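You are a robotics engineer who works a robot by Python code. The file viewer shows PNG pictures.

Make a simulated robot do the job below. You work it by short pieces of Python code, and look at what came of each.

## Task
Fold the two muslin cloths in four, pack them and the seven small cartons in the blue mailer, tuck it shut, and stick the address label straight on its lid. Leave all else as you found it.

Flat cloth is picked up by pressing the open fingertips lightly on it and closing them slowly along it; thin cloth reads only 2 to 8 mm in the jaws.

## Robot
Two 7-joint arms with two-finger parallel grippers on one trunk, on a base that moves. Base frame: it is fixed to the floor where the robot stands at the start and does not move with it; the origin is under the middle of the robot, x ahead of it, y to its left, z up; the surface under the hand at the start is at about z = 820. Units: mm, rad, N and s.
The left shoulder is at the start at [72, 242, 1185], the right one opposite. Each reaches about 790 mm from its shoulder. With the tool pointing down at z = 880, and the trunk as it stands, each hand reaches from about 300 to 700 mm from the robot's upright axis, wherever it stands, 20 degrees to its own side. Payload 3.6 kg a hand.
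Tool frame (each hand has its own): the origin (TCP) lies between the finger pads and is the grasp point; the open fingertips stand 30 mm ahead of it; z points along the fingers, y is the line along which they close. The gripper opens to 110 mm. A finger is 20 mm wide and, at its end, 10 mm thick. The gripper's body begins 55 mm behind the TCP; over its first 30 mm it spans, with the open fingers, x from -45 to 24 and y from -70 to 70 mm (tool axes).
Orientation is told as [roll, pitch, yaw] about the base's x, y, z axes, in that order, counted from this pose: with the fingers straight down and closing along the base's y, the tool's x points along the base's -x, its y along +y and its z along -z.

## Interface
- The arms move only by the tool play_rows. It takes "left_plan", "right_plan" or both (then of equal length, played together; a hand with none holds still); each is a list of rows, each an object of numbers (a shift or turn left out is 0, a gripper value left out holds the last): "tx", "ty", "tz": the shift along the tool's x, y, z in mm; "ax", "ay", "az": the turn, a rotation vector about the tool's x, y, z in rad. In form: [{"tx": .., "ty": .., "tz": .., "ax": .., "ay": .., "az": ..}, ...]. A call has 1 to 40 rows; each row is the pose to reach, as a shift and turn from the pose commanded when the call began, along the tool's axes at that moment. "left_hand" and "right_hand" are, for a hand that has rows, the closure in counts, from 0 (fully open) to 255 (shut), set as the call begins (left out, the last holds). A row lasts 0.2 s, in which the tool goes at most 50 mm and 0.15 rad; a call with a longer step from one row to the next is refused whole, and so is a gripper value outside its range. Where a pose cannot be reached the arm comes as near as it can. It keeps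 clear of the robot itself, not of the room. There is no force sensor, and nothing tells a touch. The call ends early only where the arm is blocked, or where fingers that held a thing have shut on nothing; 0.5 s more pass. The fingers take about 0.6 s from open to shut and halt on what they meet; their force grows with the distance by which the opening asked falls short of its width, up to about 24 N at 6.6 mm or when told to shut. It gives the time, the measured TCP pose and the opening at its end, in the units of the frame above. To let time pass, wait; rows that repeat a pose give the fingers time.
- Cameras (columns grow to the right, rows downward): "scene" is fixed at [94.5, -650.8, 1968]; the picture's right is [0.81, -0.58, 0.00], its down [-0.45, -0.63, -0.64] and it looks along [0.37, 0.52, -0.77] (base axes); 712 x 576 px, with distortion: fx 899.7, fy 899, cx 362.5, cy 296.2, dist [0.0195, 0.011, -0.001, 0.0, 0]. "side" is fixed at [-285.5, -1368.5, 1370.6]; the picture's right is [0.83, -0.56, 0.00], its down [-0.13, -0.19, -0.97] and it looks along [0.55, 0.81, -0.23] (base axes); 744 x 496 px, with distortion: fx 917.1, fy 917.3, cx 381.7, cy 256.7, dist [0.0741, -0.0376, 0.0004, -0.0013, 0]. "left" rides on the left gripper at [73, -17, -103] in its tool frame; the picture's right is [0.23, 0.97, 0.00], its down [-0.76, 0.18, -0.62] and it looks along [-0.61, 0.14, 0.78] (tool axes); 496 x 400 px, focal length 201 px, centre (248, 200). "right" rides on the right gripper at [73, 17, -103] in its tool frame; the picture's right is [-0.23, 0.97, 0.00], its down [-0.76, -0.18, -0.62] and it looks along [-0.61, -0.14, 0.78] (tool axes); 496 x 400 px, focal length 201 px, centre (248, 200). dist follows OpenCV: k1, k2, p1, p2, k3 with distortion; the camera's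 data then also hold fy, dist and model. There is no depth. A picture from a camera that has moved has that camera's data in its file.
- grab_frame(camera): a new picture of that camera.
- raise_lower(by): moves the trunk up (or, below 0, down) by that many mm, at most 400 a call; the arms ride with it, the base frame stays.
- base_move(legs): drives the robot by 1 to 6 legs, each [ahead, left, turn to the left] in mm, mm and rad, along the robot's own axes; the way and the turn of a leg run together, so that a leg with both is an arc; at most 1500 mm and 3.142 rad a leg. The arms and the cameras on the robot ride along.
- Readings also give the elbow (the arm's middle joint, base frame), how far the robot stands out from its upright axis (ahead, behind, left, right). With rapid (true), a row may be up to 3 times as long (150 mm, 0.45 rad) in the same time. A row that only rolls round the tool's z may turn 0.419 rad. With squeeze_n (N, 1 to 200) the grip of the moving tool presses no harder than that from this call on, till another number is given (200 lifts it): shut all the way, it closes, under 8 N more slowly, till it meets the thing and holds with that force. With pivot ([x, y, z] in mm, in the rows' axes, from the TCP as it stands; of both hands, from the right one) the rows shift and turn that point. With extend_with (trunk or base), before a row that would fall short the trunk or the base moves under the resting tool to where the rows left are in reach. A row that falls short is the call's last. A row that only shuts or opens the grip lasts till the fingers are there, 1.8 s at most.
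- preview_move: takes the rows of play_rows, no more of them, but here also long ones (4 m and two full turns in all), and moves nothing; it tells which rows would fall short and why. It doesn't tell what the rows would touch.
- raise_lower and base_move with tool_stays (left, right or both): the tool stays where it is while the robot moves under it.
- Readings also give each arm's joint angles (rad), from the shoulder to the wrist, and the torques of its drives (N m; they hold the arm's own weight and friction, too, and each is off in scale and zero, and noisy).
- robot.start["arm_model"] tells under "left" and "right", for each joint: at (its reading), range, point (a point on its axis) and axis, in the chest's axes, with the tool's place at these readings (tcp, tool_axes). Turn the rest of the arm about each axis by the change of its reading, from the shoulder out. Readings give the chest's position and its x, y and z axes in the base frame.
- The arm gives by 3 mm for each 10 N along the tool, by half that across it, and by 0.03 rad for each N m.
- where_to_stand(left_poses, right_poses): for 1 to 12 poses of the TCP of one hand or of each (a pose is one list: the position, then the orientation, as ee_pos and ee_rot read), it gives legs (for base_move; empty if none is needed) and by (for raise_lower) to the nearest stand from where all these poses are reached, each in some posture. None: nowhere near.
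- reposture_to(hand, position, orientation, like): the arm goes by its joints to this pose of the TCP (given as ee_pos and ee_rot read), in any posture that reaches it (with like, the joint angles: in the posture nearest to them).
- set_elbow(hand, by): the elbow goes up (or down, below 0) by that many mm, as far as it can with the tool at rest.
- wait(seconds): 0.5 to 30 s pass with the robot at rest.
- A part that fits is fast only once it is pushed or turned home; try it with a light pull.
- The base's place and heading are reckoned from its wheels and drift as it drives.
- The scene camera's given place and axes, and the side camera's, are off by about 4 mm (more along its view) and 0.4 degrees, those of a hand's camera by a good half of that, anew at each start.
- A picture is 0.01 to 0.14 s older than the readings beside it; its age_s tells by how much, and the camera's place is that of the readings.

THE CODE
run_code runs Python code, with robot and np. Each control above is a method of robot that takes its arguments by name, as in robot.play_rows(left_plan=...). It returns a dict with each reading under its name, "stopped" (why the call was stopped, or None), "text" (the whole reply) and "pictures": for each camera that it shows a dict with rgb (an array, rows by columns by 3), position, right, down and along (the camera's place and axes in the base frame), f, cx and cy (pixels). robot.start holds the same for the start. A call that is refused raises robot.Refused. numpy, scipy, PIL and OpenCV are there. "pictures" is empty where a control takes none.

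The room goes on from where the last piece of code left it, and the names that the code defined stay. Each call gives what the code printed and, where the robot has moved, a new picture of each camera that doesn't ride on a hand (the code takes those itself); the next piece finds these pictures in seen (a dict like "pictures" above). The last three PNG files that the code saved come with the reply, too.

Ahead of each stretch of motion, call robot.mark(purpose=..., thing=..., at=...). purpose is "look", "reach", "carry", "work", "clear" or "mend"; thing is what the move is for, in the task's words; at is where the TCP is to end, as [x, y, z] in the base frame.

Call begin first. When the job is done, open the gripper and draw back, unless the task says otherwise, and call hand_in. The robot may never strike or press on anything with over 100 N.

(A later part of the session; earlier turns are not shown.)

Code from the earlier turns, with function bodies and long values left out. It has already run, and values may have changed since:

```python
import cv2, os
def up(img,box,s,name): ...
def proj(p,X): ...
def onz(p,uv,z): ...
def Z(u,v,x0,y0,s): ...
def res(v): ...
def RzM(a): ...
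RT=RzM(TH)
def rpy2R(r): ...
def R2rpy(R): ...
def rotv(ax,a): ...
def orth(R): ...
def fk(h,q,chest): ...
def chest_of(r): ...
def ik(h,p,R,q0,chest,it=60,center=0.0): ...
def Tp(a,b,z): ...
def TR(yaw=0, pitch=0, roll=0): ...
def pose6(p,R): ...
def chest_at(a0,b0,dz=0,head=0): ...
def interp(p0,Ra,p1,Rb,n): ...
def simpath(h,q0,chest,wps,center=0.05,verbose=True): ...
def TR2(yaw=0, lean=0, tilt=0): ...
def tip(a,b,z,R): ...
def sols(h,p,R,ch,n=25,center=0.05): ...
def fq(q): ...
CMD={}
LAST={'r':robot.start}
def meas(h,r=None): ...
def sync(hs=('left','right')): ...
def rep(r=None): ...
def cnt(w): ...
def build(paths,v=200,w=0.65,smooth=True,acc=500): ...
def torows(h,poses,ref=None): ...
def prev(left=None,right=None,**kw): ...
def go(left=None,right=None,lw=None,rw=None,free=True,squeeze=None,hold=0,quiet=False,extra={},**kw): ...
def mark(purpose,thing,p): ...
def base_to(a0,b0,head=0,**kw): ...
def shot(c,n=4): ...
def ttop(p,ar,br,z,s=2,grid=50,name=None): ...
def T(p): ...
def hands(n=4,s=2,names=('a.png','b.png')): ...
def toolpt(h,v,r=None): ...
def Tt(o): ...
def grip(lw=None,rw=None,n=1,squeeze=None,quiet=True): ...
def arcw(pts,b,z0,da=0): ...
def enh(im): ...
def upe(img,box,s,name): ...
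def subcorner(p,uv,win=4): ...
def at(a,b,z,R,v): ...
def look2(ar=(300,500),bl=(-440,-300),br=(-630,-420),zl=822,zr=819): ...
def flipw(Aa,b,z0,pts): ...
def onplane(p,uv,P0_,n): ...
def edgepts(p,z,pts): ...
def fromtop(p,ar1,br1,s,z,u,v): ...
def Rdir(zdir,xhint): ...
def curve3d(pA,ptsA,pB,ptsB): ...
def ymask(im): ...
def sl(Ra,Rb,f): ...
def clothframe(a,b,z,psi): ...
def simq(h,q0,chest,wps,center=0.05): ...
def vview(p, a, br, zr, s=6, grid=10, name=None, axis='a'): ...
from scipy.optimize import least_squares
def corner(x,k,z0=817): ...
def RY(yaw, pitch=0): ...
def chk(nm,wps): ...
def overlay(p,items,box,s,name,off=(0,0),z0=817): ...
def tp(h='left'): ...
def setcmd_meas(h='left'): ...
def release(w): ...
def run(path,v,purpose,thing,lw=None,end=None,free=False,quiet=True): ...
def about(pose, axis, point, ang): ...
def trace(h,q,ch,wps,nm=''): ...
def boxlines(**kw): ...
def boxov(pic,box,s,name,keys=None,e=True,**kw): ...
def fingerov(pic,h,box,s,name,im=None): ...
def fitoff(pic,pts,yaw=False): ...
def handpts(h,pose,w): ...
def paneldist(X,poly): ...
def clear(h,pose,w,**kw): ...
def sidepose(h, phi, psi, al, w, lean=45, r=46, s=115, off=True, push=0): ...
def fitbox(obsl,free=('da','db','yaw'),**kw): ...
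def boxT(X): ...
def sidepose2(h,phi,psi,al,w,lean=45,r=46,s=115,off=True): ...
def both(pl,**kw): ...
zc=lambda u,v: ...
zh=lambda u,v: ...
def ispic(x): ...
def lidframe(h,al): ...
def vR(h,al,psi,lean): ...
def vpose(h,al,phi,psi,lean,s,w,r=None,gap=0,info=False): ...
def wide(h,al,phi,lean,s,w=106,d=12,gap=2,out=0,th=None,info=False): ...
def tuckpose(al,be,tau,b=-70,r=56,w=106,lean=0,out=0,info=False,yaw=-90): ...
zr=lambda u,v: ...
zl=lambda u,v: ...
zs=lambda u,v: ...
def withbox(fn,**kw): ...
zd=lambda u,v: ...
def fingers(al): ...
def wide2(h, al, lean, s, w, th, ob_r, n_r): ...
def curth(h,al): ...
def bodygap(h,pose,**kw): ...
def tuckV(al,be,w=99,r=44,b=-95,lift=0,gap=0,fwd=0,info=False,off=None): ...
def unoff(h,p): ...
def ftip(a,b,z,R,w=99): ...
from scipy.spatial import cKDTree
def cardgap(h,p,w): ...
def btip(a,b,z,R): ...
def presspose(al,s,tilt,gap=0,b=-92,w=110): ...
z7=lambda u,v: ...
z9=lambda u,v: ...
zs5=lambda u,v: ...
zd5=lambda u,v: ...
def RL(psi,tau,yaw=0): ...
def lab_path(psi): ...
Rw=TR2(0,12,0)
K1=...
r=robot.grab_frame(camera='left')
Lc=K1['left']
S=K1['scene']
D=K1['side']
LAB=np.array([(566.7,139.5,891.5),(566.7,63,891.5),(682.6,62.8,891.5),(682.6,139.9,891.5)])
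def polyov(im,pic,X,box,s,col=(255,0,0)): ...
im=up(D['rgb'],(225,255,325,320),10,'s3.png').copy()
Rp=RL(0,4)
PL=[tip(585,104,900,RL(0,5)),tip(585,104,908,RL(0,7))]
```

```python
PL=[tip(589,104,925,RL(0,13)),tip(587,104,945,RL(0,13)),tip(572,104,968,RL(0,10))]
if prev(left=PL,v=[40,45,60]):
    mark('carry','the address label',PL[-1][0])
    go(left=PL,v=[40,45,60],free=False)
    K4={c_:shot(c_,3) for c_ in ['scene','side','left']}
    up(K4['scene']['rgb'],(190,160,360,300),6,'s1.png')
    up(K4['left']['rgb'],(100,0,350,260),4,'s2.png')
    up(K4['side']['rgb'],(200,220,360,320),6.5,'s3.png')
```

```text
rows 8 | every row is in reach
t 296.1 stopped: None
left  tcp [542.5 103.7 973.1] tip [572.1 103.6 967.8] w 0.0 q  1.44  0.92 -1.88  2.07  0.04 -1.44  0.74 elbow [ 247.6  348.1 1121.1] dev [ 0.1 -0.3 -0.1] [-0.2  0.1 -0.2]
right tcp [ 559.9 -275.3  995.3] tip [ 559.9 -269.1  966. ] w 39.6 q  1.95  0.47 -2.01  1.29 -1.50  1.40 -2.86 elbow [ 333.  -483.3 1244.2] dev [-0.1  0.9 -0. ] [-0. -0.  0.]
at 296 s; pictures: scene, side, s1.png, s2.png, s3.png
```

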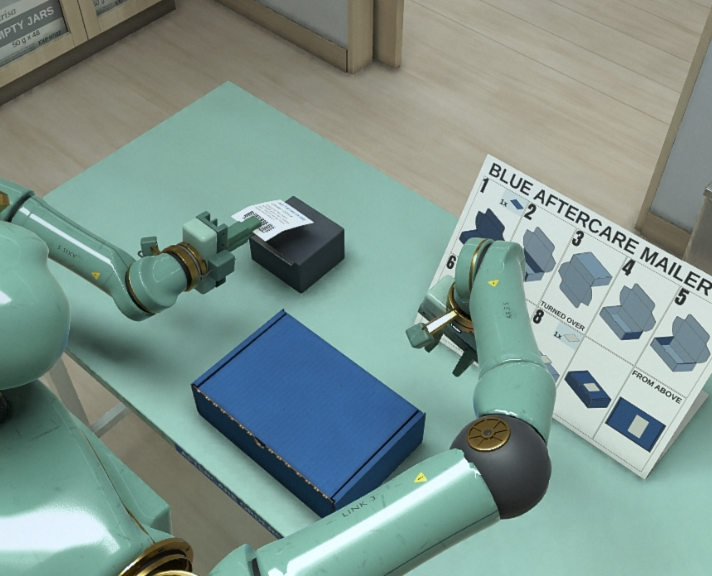

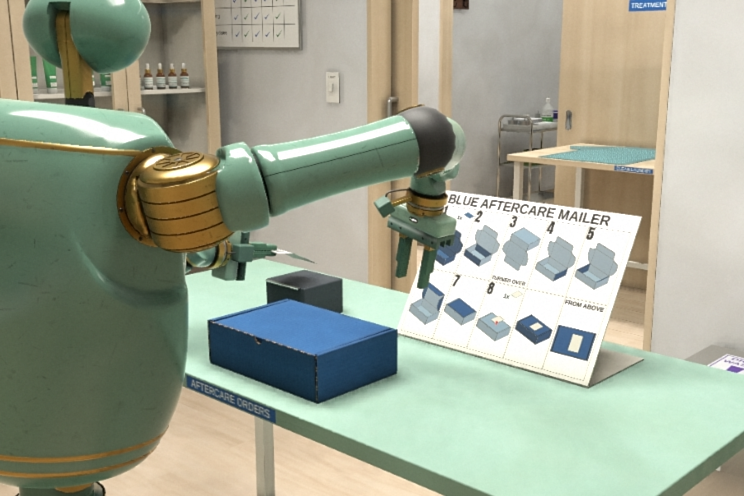

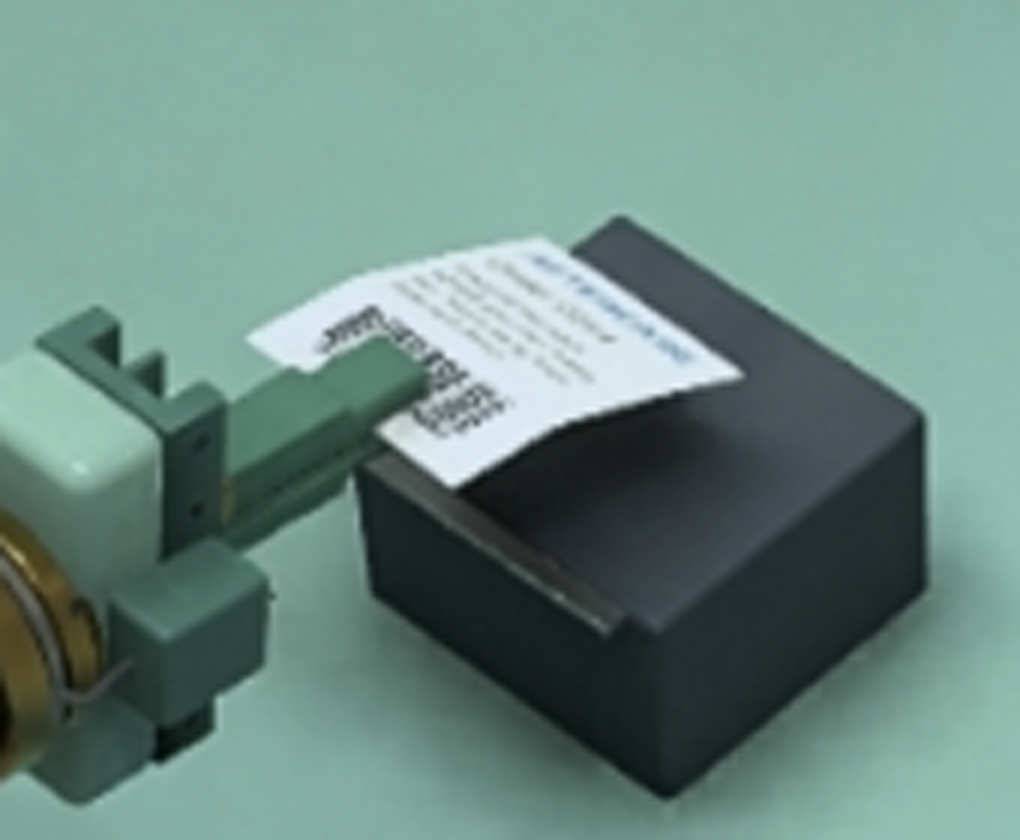

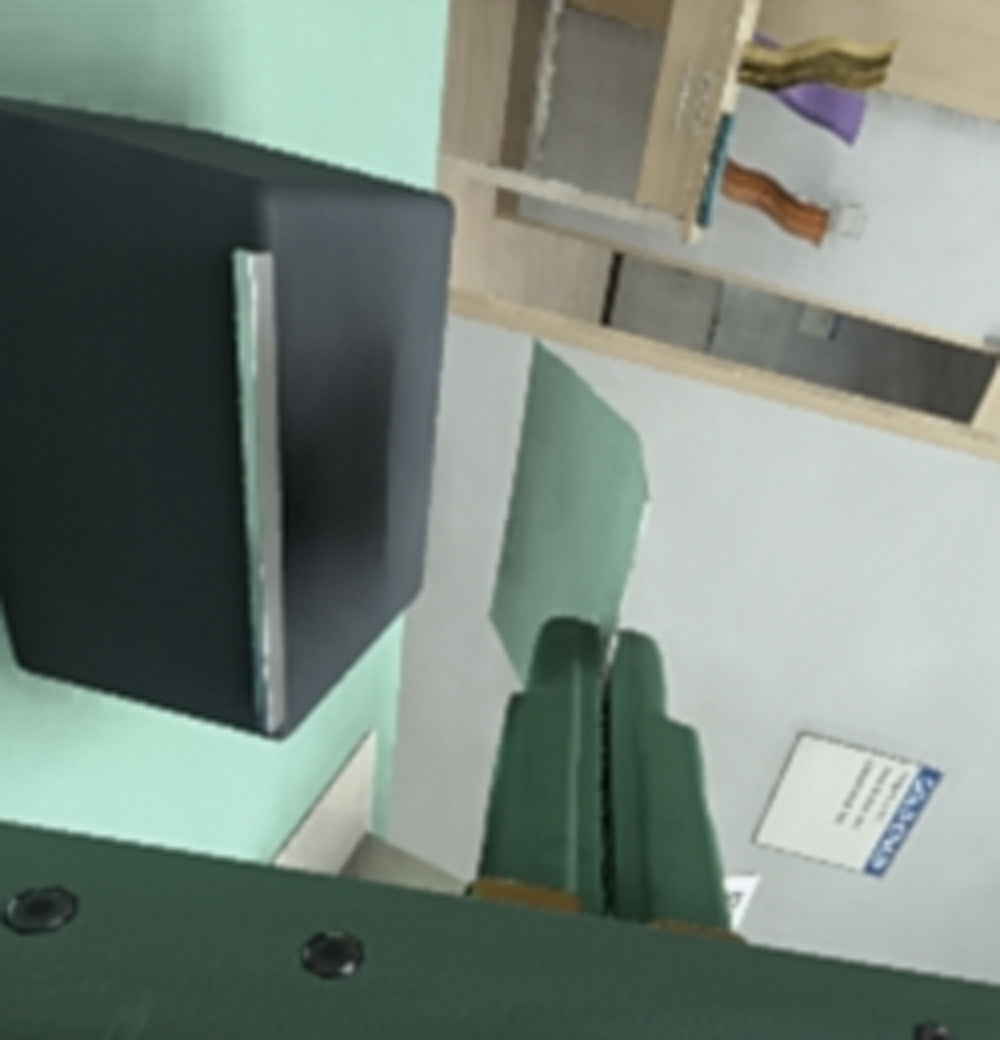

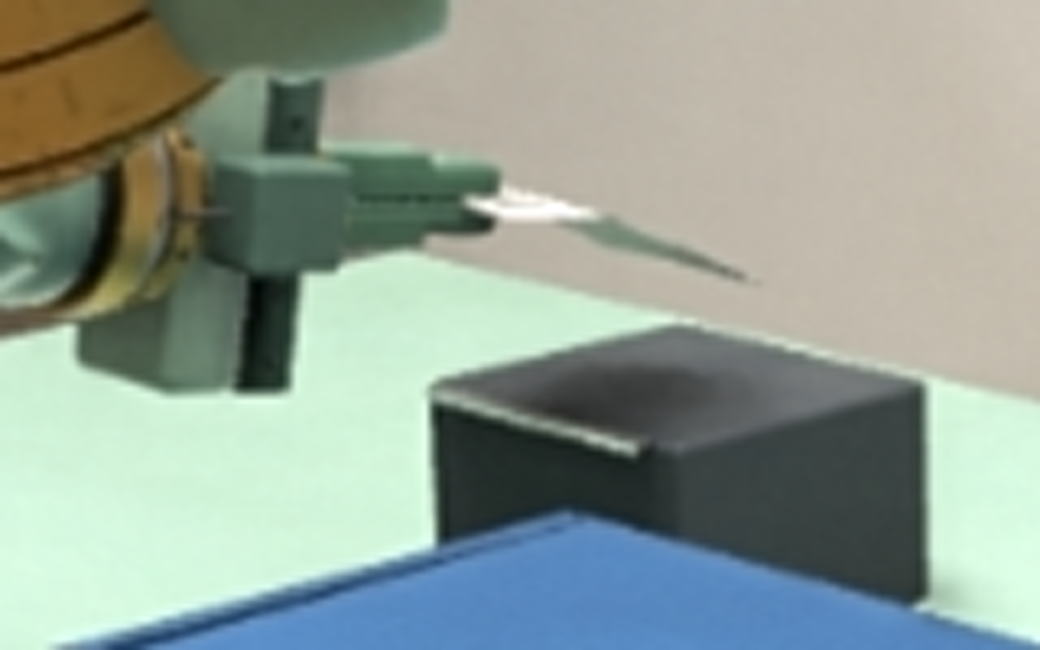

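```python
S=K4['scene'];D=K4['side'];Lc=K4['left']
z6=lambda u,v:Z(u,v,190,160,6); z65=lambda u,v:Z(u,v,200,220,6.5); z4=lambda u,v:Z(u,v,100,0,4)
def labpts(x,R,p):
    # x: depth of pinch, side offset, turn, bend1, bend2 ; tool frame x=left, y=up, z=ahead
    d,o,t,b1,b2=x; L_=116/3; P=[np.array([0,0,0.])]; ang=0
    for b in(0,b1,b2):
        ang+=np.radians(b); P.append(P[-1]+L_*np.array([0,-np.sin(ang),np.cos(ang)]))
    X=np.array([[q+[s*38.3,0,0] for s in(1,-1)] for q in P]).reshape(-1,3)
    X=X@rotv([0,1,0],np.radians(t)).T+[o,0,30-d]
    return X@R.T+p
p,R=meas('left')
def fun(x):
    Xh=labpts(x[:5],R,p); Xw=Xh-RT@x[5:8]
    r=[proj(S,Xw[i])[0]-z6(*uv) for i,uv in[(0,(245,337)),(1,(453,490)),(2,(355,276)),(3,(555,428)),(6,(540,235)),(7,(746,375))]]
    r+=[proj(D,Xw[i])[0]-z65(*uv) for i,uv in[(1,(463,201)),(7,(762,286))]]
    r+=[(proj(Lc,Xh[i])[0]-z4(*uv))*.5 for i,uv in[(6,(535,339)),(7,(490,615)),(2,(638,432)),(0,(649,492))]]
    return np.r_[np.concatenate(r),(x[5:8]-[-1.2,2.5,1.7])*.3]
s_=least_squares(fun,[19,0,0,15,5,-1,2.5,1.7]); print(np.round(s_.x,1),np.round(np.abs(s_.fun).max(),2)); LX=s_.x[:5]
print(np.round(np.array([T(x) for x in labpts(LX,R,p)])-s_.x[5:8],1))
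print(LAST['r']['robot x, y, heading'])
for a0 in(-100,-120):
    trace('left',LAST['r']['left_joint angles'],chest_at(a0,-127),[tip(572+20+a0,104,968,RL(0,10)),tip(410,-20,985,RL(0,10)),tip(385,-158,965,RL(0,10)),tip(385,-158,915,RL(0,12)),tip(345,-158,915,RL(0,12)),tip(335,-60,960,RL(0,25))],str(a0))
    trace('right',LAST['r']['right_joint angles'],chest_at(a0,-127),[tip(560+20+a0,-270,966,Rw),tip(470,-165,960,TR2(0,0,0)),tip(470,-165,897,TR2(0,0,0)),tip(380,-165,897,TR2(0,0,0))],str(a0))
```

```text
[18.4  1.2 -1.6  5.9 22.   1.3  0.9  1. ] 5.85
[[553.8 142.2 969.8]
 [551.5  65.7 970.4]
 [591.9 141.  963. ]
 [589.6  64.5 963.6]
 [629.  139.8 952.3]
 [626.7  63.2 952.9]
 [659.5 138.7 928.5]
 [657.1  62.1 929.1]]
[9.2, -128.1, 0.229]
-100 left tip [492. 104. 968.]  1.24  0.95 -1.64  2.09  0.01 -1.40  0.60 e0 m0.42 elbow [ 154.  353. 1090.] wrist [ 275.  104. 1006.]
-100 left tip [410. -20. 985.]  0.94  0.60 -1.43  2.28  0.12 -1.96  0.49 e0 m0.24 elbow [173. 267. 997.] wrist [ 193.  -20. 1023.]
-100 left tip [ 385. -158.  965.]  0.76  0.11 -1.39  1.96 -0.08 -2.03  0.36 e0 m0.26 elbow [158. 122. 932.] wrist [ 168. -158. 1003.]
-100 left tip [ 385. -158.  915.]  0.64  0.12 -1.36  1.86 -0.23 -1.86  0.32 e0 m0.52 elbow [128. 124. 913.] wrist [ 170. -158.  961.]
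-100 left tip [ 345. -158.  915.]  0.49  0.10 -1.34  1.94 -0.37 -1.85  0.24 e0 m0.51 elbow [ 86. 120. 893.] wrist [ 130. -158.  961.]
-100 left tip [335. -60. 960.]  0.32  0.21 -0.98  2.40 -0.02 -1.97 -0.15 e0 m0.12 elbow [ 44. 155. 883.] wrist [ 136.  -60. 1053.]
-100 right tip [ 480. -270.  966.]  1.87  0.51 -1.84  1.32 -1.67  1.51 -2.84 e0 m0.15 elbow [ 257. -496. 1221.] wrist [ 480. -316. 1181.]
-100 right tip [ 470. -165.  960.]  1.89  0.13 -1.90  1.14 -1.78  1.64 -2.68 e0 m0.20 elbow [ 283. -381. 1229.] wrist [ 470. -165. 1180.]
-100 right tip [ 470. -165.  897.]  1.77  0.11 -1.91  1.11 -1.82  1.54 -2.63 e0 m0.33 elbow [ 287. -377. 1191.] wrist [ 470. -165. 1117.]
-100 right tip [ 380. -165.  897.]  1.82  0.26 -1.92  1.60 -1.91  1.48 -2.26 e0 m0.42 elbow [ 281. -422. 1206.] wrist [ 380. -165. 1117.]
-120 left tip [472. 104. 968.]  1.24  0.95 -1.64  2.09  0.01 -1.40  0.60 e0 m0.42 elbow [ 134.  353. 1090.] wrist [ 255.  104. 1006.]
-120 left tip [410. -20. 985.]  0.99  0.60 -1.43  2.22  0.14 -1.90  0.48 e0 m0.29 elbow [ 161.  267. 1006.] wrist [ 193.  -20. 1023.]
-120 left tip [ 385. -158.  965.]  0.81  0.12 -1.39  1.92 -0.04 -1.99  0.38 e0 m0.32 elbow [152. 124. 943.] wrist [ 168. -158. 1003.]
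-120 left tip [ 385. -158.  915.]  0.71  0.12 -1.37  1.82 -0.18 -1.84  0.35 e0 m0.52 elbow [125. 125. 923.] wrist [ 170. -158.  961.]
-120 left tip [ 345. -158.  915.]  0.56  0.11 -1.34  1.91 -0.31 -1.84  0.27 e0 m0.51 elbow [ 84. 121. 901.] wrist [ 130. -158.  961.]
-120 left tip [335. -60. 960.]  0.40  0.23 -0.97  2.35  0.06 -1.97 -0.10 e0 m0.16 elbow [ 47. 162. 890.] wrist [ 136.  -60. 1053.]
-120 right tip [ 460. -270.  966.]  1.87  0.51 -1.84  1.32 -1.67  1.51 -2.84 e0 m0.15 elbow [ 237. -496. 1221.] wrist [ 460. -316. 1181.]
-120 right tip [ 470. -165.  960.]  1.87  0.08 -1.90  1.00 -1.77  1.66 -2.78 e0 m0.19 elbow [ 264. -364. 1223.] wrist [ 470. -165. 1180.]
-120 right tip [ 470. -165.  897.]  1.74  0.06 -1.91  0.96 -1.81  1.56 -2.74 e0 m0.23 elbow [ 267. -360. 1184.] wrist [ 470. -165. 1117.]
-120 right tip [ 380. -165.  897.]  1.80  0.24 -1.91  1.51 -1.89  1.49 -2.34 e0 m0.32 elbow [ 263. -415. 1203.] wrist [ 380. -165. 1117.]
at 296 s; pictures: none, as the robot has not moved
```

```python
mark('carry','the address label',tip(385,-158,955,RL(0,8))[0])
base_to(-115,-127)
Rw=TR2(-4,8,0)
PL=[tip(430,30,970,RL(0,9)),tip(392,-90,966,RL(0,8)),tip(385,-158,952,RL(0,8))]
PR=[tip(474,-255,968,sl(CMD['right'][1],Rw,.3)),tip(484,-215,970,sl(CMD['right'][1],Rw,.7)),tip(490,-172,968,Rw)]
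Bb=build({'left':PL,'right':PR},v=80,w=.3)
print('hh',min(cKDTree(np.vstack(list(handpts('left',bl,0).values()))).query(np.vstack(list(handpts('right',br,40).values())))[0].min() for bl,br in zip(Bb['left'],Bb['right'])))
ok=prev(left=PL+[tip(385,-158,912,RL(0,10)),tip(355,-158,914,RL(0,10))],right=PR+[tip(470,-160,897,TR2(-4,0,0))]*2,v=140)
if ok:
    go(left=PL,right=PR,v=[150,150,110],free=False)
    K5={c_:shot(c_,3) for c_ in ['scene','side','left','right']}
    up(K5['scene']['rgb'],(170,280,450,530),4,'s1.png')
    up(K5['right']['rgb'],(0,0,496,400),2.2,'s2.png')
    up(K5['side']['rgb'],(190,250,410,410),5,'s3.png')
```

```text
base [-120.4 -121.5    0. ] -0.280336948095725
t 297.5 stopped: None
left  tcp [444.1 104.6 974.2] tip [473.7 104.5 969. ] w 0.0 q  1.44  0.92 -1.88  2.07  0.04 -1.44  0.74 elbow [ 150.1  348.4 1122.2] dev [0. 0. 0.] [-0.  0.  0.]
right tcp [ 461.6 -274.9  996.8] tip [ 461.6 -268.7  967.5] w 39.6 q  1.95  0.47 -2.01  1.29 -1.50  1.40 -2.86 elbow [ 235.4 -483.3 1243.9] dev [0. 0. 0.] [ 0.  0. -0.]
hh 93.44384114161599
rows 16 | every row is in reach
t 300.4 stopped: None
left  tcp [ 356.6 -158.1  955.1] tip [ 386.3 -158.   951. ] w 0.0 q  1.07  0.13 -1.68  1.85  0.24 -2.19  0.79 elbow [198.1 128.6 997. ] dev [ 1.3 -0.1 -1.1] [ 0.  -0.1  0.1]
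right tcp [ 491.  -176.3  996.2] tip [ 490.9 -172.   966.5] w 39.6 q  1.90  0.10 -2.01  0.91 -1.49  1.52 -2.82 elbow [ 260.2 -371.2 1232.2] dev [ 1.  -0.1 -1.5] [ 0.1  0.2 -0.2]
at 300 s; pictures: scene, side, s1.png, s2.png, s3.png
```

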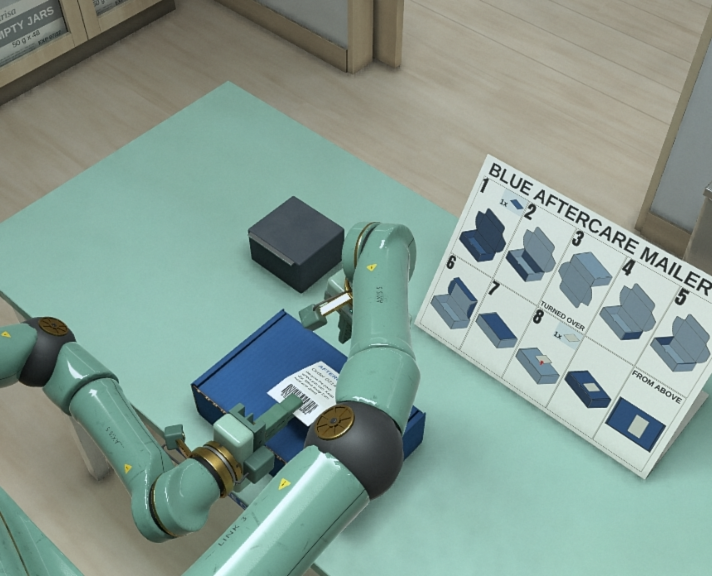

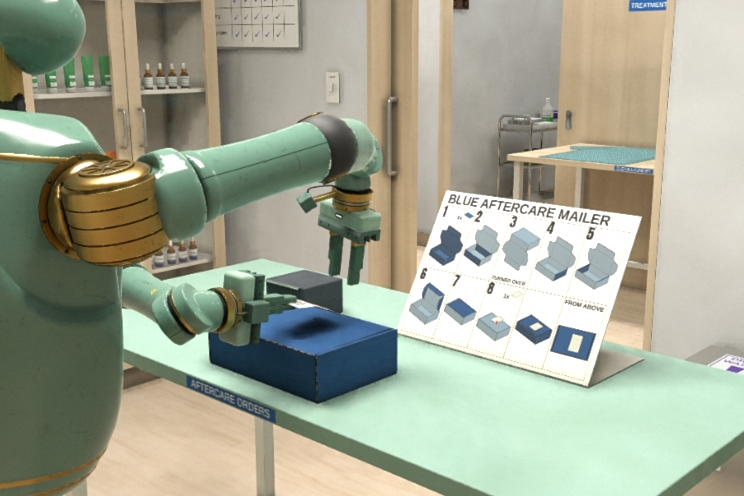

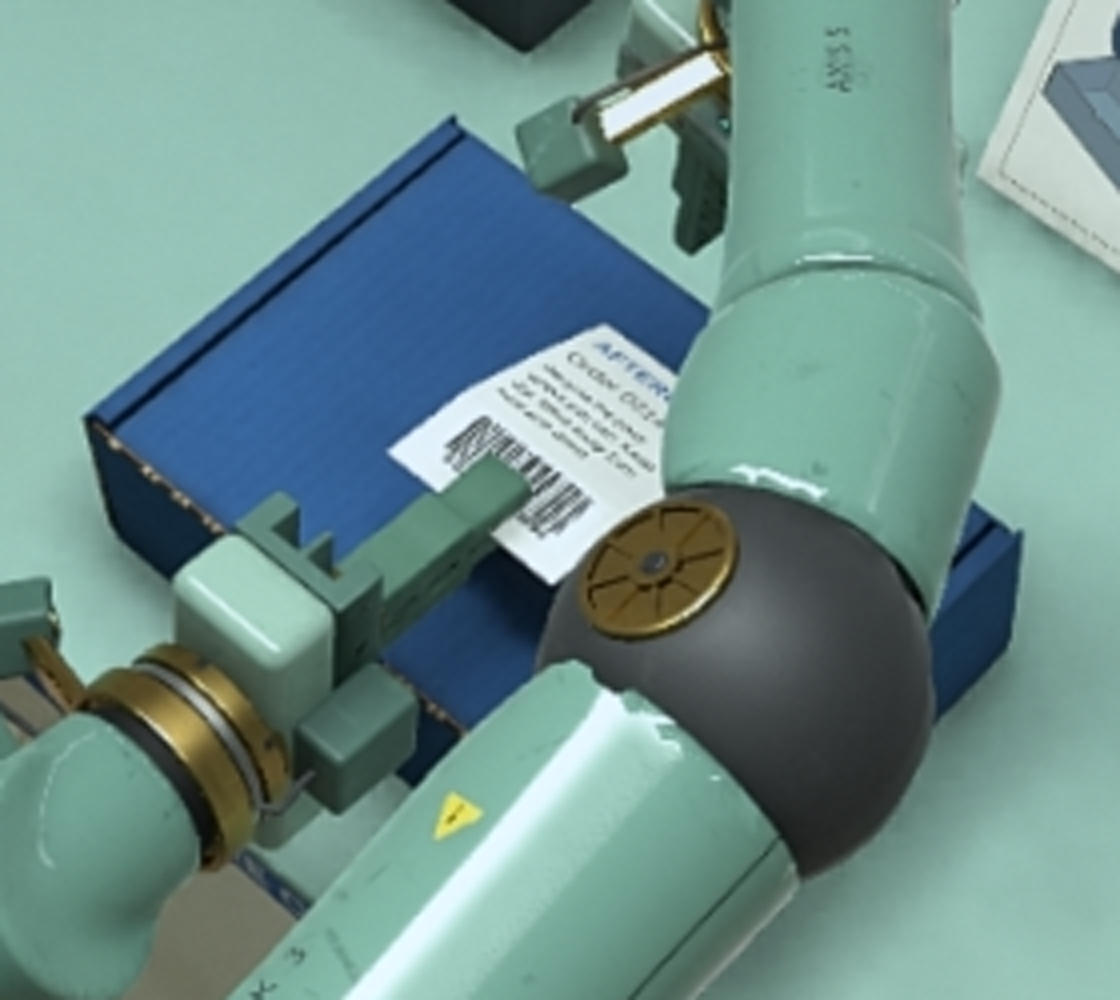

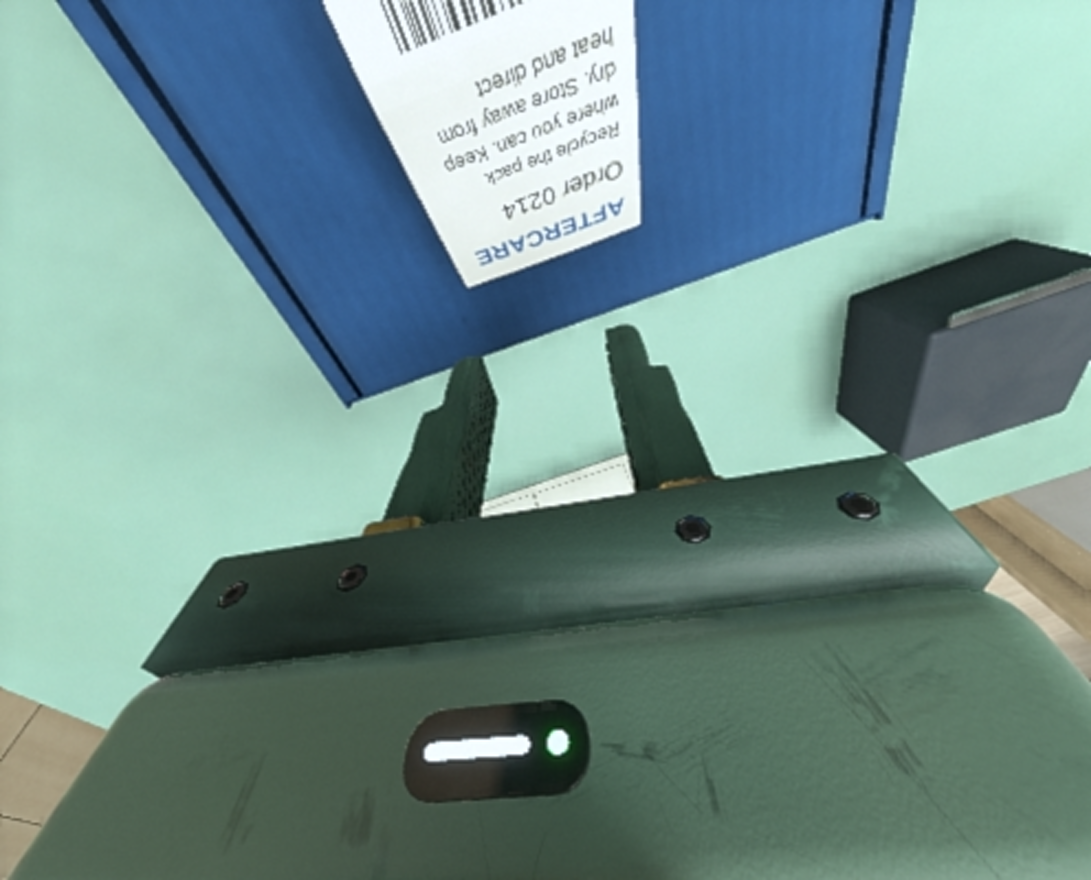

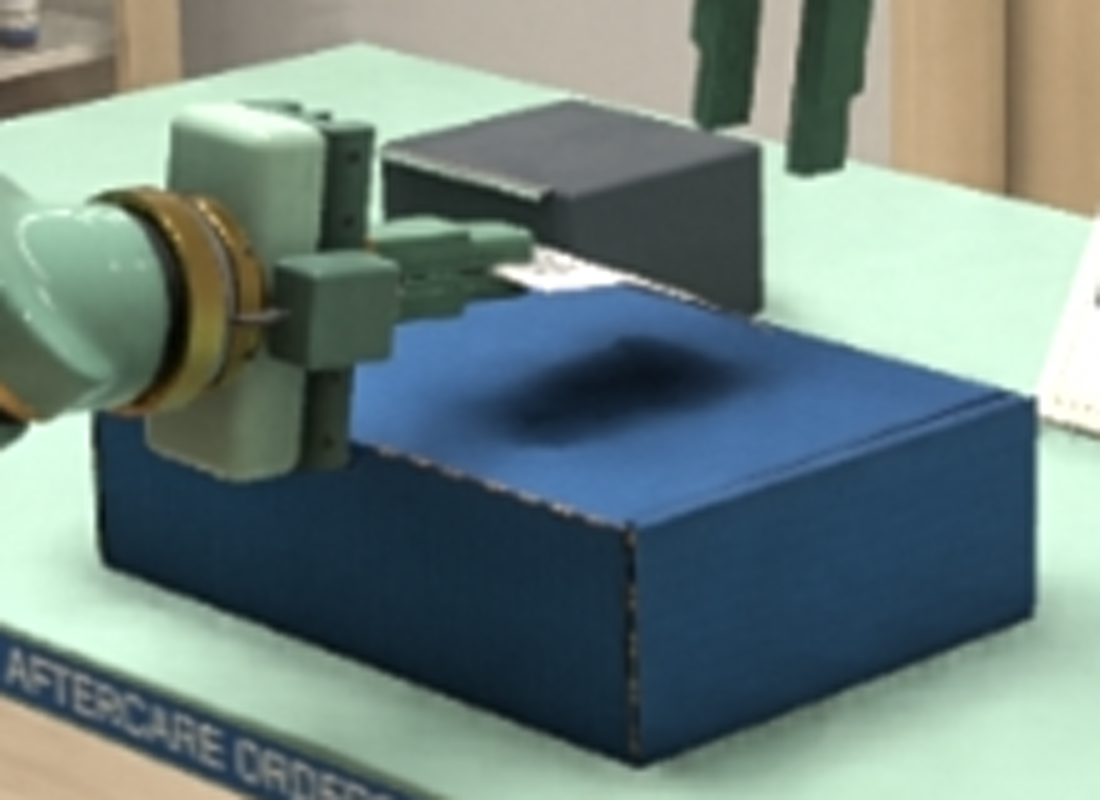

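```python
S=K5['scene'];D=K5['side'];Rc=K5['right'];Lc=K5['left']
from scipy.ndimage import map_coordinates
def edgefit(pic,A,B,ch=None,hw=3,n=40,trim=.08):
    img=pic['rgb'].astype(float); g=img[...,0] if ch is None else ch(img)
    A,B=np.array(A,float),np.array(B,float); d=(B-A)/np.linalg.norm(B-A); nn=np.array([-d[1],d[0]]); pts=[]
    for t in np.linspace(trim,1-trim,n):
        P=A+(B-A)*t; s=np.linspace(-hw,hw,8*hw+1); v=map_coordinates(g,[P[1]+nn[1]*s,P[0]+nn[0]*s],order=1)
        gr=np.abs(np.gradient(v)); gr=np.maximum(gr-.3*gr.max(),0); pts.append(P+nn*(s@gr)/gr.sum())
    pts=np.array(pts); c=pts.mean(0); dd=np.linalg.svd(pts-c)[2][0]; res=(pts-c)@np.array([-dd[1],dd[0]])
    k=np.abs(res)<max(2*res.std(),.15); pts=pts[k]; c=pts.mean(0); dd=np.linalg.svd(pts-c)[2][0]
    return c+dd*((A-c)@dd),c+dd*((B-c)@dd)
def lineang(pic,A,B,z):
    a,b=T(onz(pic,A,z)),T(onz(pic,B,z)); d=b-a; return a,b,(np.degrees(np.arctan2(d[1],d[0]))+45)%90-45
zo=897
e_back=edgefit(Rc,zh(500,350),zh(860,219)); e_l=edgefit(Rc,zh(913,5),zh(884,205)); e_r=edgefit(Rc,zh(62,5),zh(340,396))
for nm,e in[('back',e_back),('left',e_l),('right',e_r)]: print(nm,[np.round(x,1) for x in lineang(Rc,*e,zo)])
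e_far=edgefit(Rc,zh(469,289),zh(640,224))
for z in(912,916,920): a,b,an=lineang(Rc,*e_far,z); print('far',z,np.round(a,1),np.round(b,1),'len %.1f ang %.2f'%(np.linalg.norm(a-b),an))
zs4=lambda u,v:Z(u,v,170,280,4)
for nm,uv,z in[('near-left',(388,451),952),('near-right',(553,585),952),('far-left',(605,323),916)]: print(nm,np.round(T(onz(S,zs4(*uv),z)),1))
im=up(S['rgb'],(220,340,360,470),7,'s1.png').copy(); fingerov(S,'left',(220,340,360,470),7,'s1.png',im)
im=up(D['rgb'],(240,230,380,330),7,'s2.png').copy(); fingerov(D,'left',(240,230,380,330),7,'s2.png',im); fingerov(D,'right',(240,230,380,330),7,'s2.png',im)
up(Lc['rgb'],(100,0,350,260),4,'s3.png')
```

```text
back [array([ 508.9, -192.5,  897. ]), array([509.1, -13.4, 897. ]), np.float64(-0.1)]
left [array([436.6,  -2.5, 897. ]), array([505.3,  -3. , 897. ]), np.float64(-0.5)]
right [array([ 356.4, -276.8,  897. ]), array([ 503.6, -276.6,  897. ]), np.float64(0.1)]
far 912 [ 471.7 -193.   912. ] [ 471.9 -118.4  912. ] len 74.6 ang -0.18
far 916 [ 470.6 -192.5  916. ] [ 470.8 -119.4  916. ] len 73.1 ang -0.18
far 920 [ 469.5 -192.   920. ] [ 469.7 -120.5  920. ] len 71.5 ang -0.18
near-left [ 370.  -122.5  952. ]
near-right [ 368.9 -199.5  952. ]
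far-left [ 474.6 -122.9  916. ]
at 300 s; pictures: s1.png, s2.png, s3.png
```

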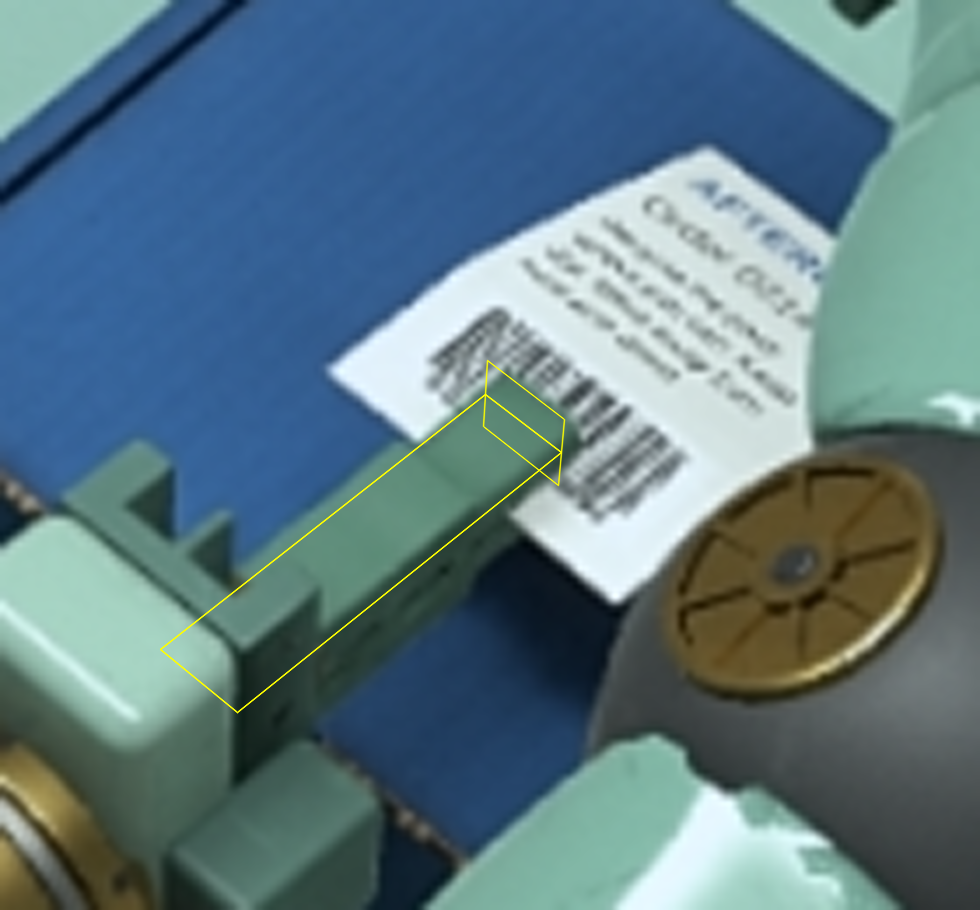

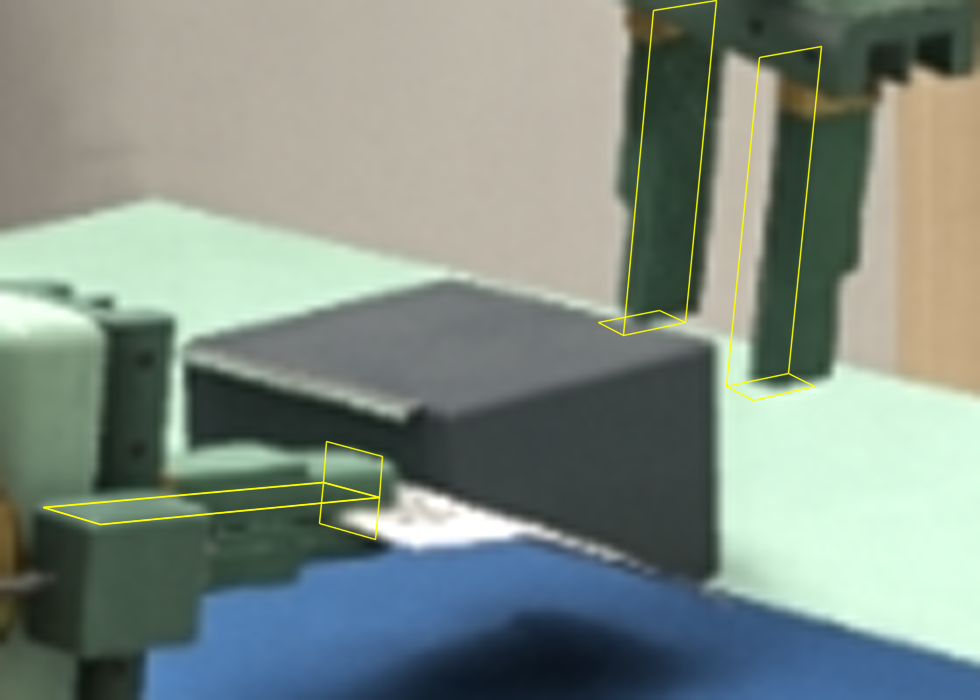

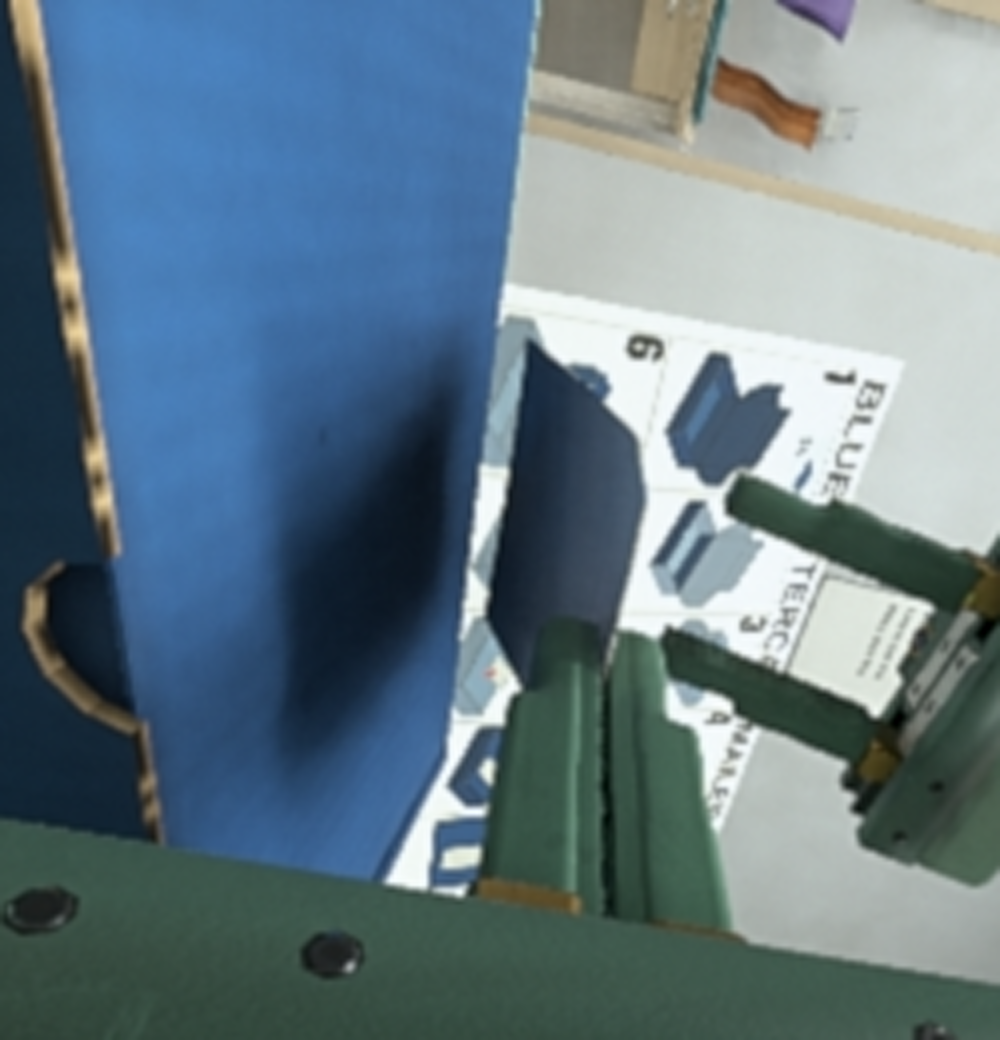

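```python
Rw=TR2(-3,0,0)
PL=[tip(393,-158.3,938,RL(0,9)),tip(388,-158.5,920,RL(0,11.5)),tip(386.3,-158.5,917,RL(0,12)),tip(386.3,-158.5,916.9,RL(0,12))]
PR=[tip(478,-166,950,sl(CMD['right'][1],Rw,.5)),tip(463,-160,922,Rw),tip(460.5,-158.7,903,Rw),tip(460,-158.7,892,Rw)]
vv=[70,70,50,22]
if prev(left=PL,right=PR,v=vv):
    mark('work','the address label, onto the lid',PR[-1][0])
    go(left=PL,right=PR,v=vv,free=False)
    K6={c_:shot(c_,3) for c_ in ['scene','side','left','right']}
    up(K6['left']['rgb'],(100,0,350,260),4,'s1.png')
    up(K6['right']['rgb'],(0,0,496,400),2.2,'s2.png')
    up(K6['side']['rgb'],(190,250,410,410),5,'s3.png')
```

```text
rows 9 | every row is in reach
t 302.4 stopped: None
left  tcp [ 358.3 -158.1  923.1] tip [ 387.7 -158.   916.9] w 0.0 q  1.04  0.13 -1.69  1.79  0.25 -2.12  0.79 elbow [192.1 129.2 989.7] dev [ 1.4  0.4 -0. ] [ 0.  -0.1  0.1]
right tcp [ 461.8 -158.   925.4] tip [ 461.8 -158.   895.4] w 39.6 q  1.82  0.02 -2.09  0.98 -1.59  1.44 -2.65 elbow [ 262.6 -347.8 1205.9] dev [1.8 0.7 3.4] [ 0.1 -0.   0.1]
at 302 s; pictures: scene, side, s1.png, s2.png, s3.png
```

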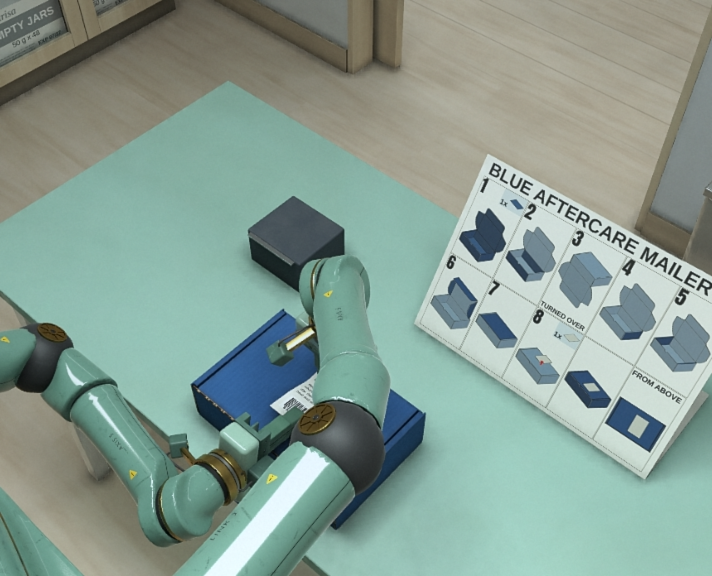

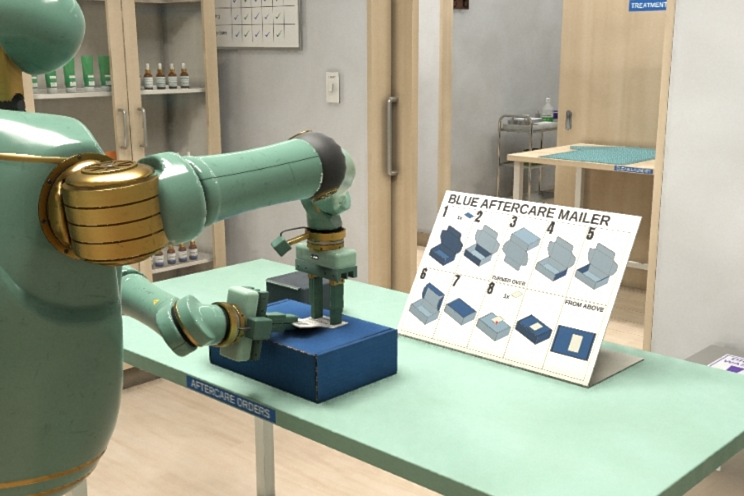

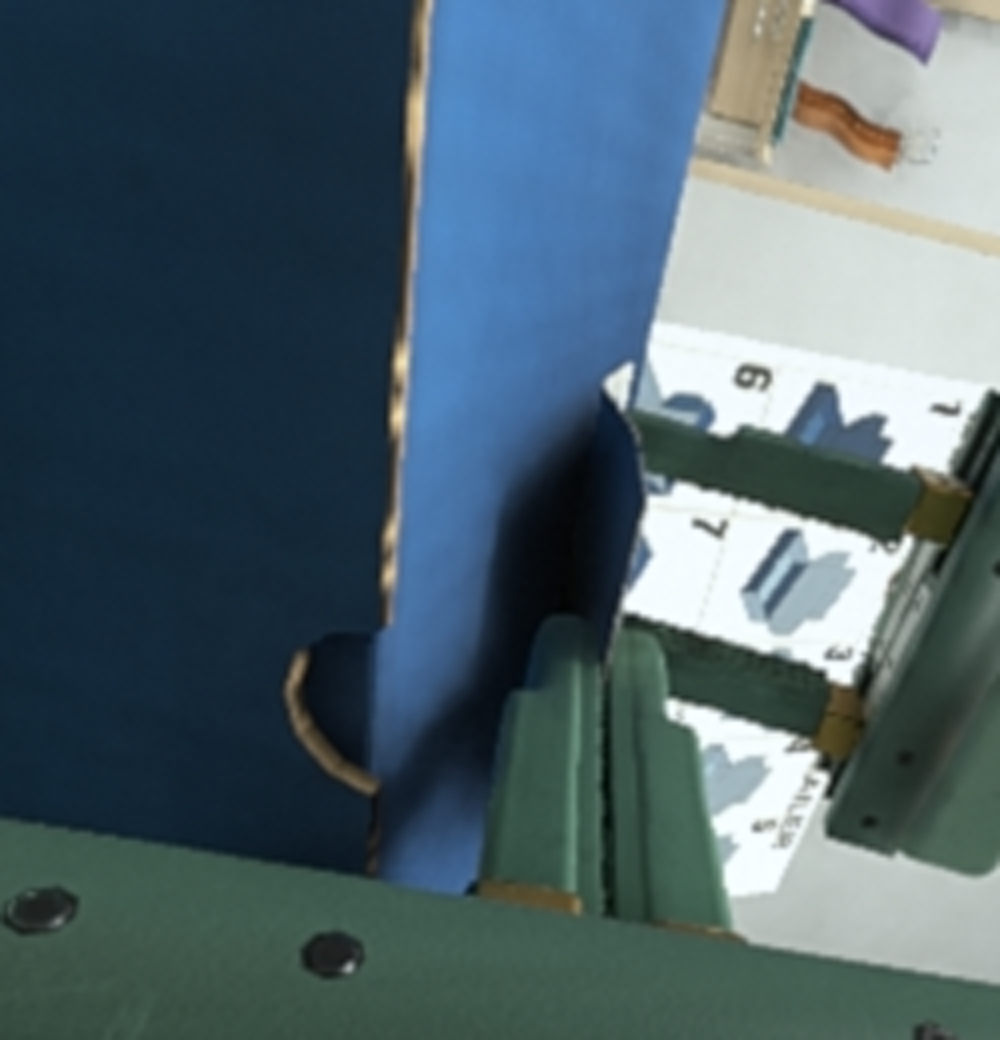

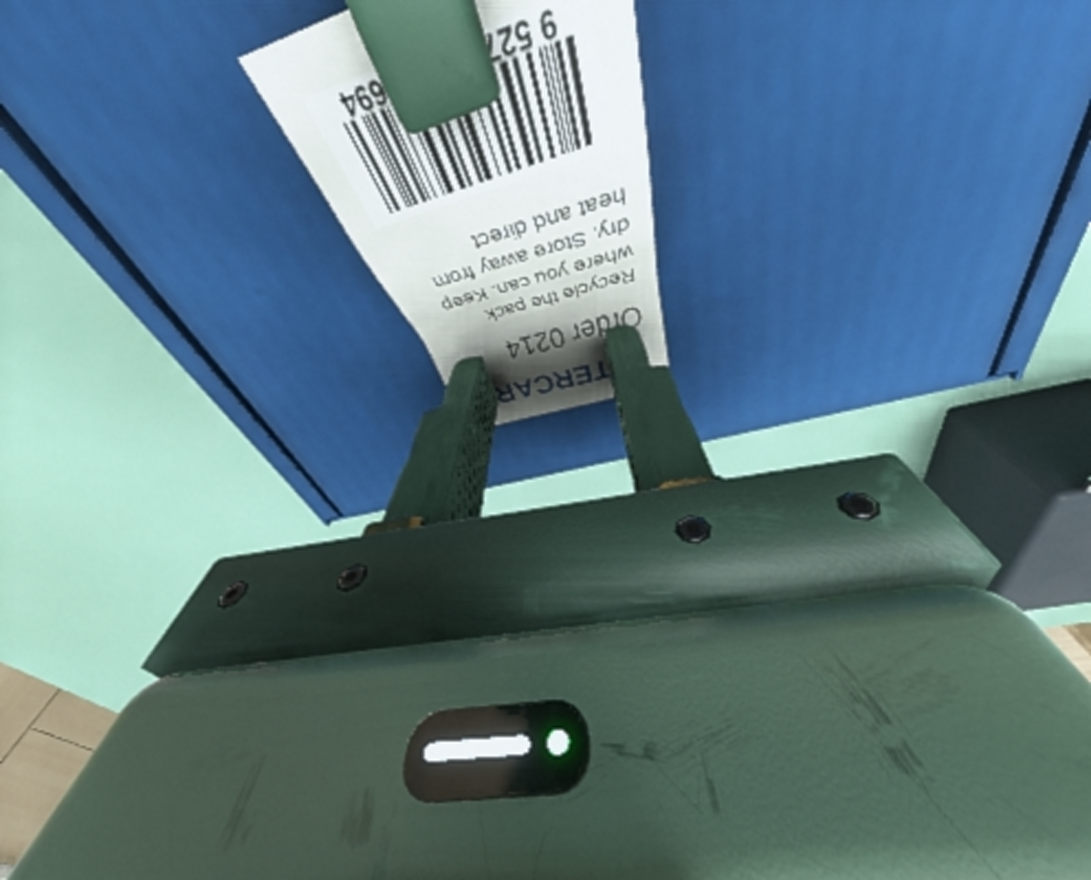

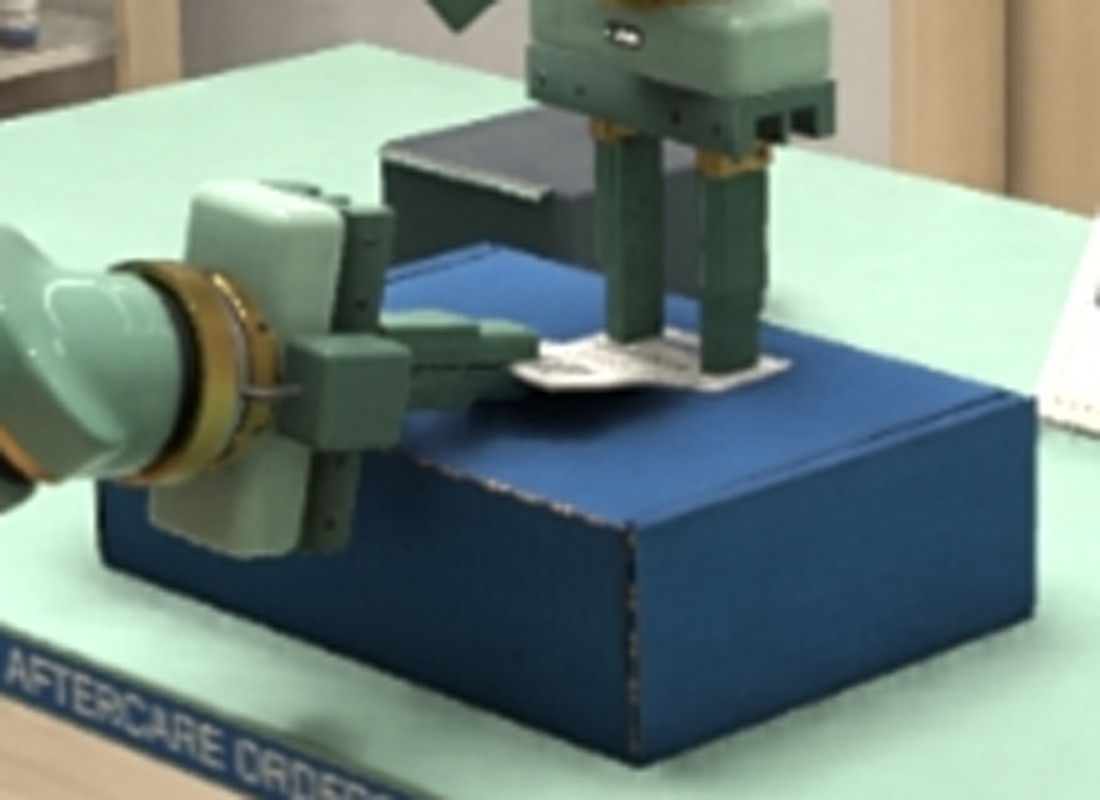

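```python
PL=[tip(384,-158.5,920,RL(0,12)),tip(356,-158,926,RL(0,12)),tip(347,-100,945,RL(0,15)),tip(352,70,975,RL(0,22))]
vv=[20,70,130,170]
Bb=build({'left':PL},v=80,w=.3)['left']
print([min(list(clear('left',(b[0]-RT@np.array([-1.5,2.5,1.5]),b[1]),13,al=90,fl=90,fr=90,be=90).values())+[12]) for b in Bb])
if prev(left=PL,v=vv):
    mark('clear','the address label',PL[-1][0])
    go(left=PL,v=vv,lw=13,free=False)
    K7={c_:shot(c_,3) for c_ in ['scene','side','right']}
    up(K7['right']['rgb'],(0,0,496,400),2.2,'s2.png')
    up(K7['side']['rgb'],(190,250,410,410),5,'s3.png')
```

```text
[8.8, 11.0, 12, 12, 12, 12, 12, 12, 12, 12, 12, 12, 12, 12, 12, 12, 12, 12]
rows 12 | every row is in reach
t 306.0 stopped: None
left  tcp [325.7  69.5 985. ] tip [353.5  69.5 973.8] w 13.2 q  1.17  0.96 -1.61  2.50  0.41 -1.88  0.63 elbow [ 121.3  356.9 1082. ] dev [ 1.5 -0.5 -1.2] [-0. -0. -0.]
right tcp [ 461.7 -157.9  925.1] tip [ 461.7 -158.1  895.1] w 39.6 q  1.82  0.02 -2.09  0.98 -1.59  1.44 -2.64 elbow [ 262.7 -347.1 1206.1] dev [1.7 0.8 3.1] [-0.3 -0.   0.1]
at 306 s; pictures: scene, side, s2.png, s3.png
```

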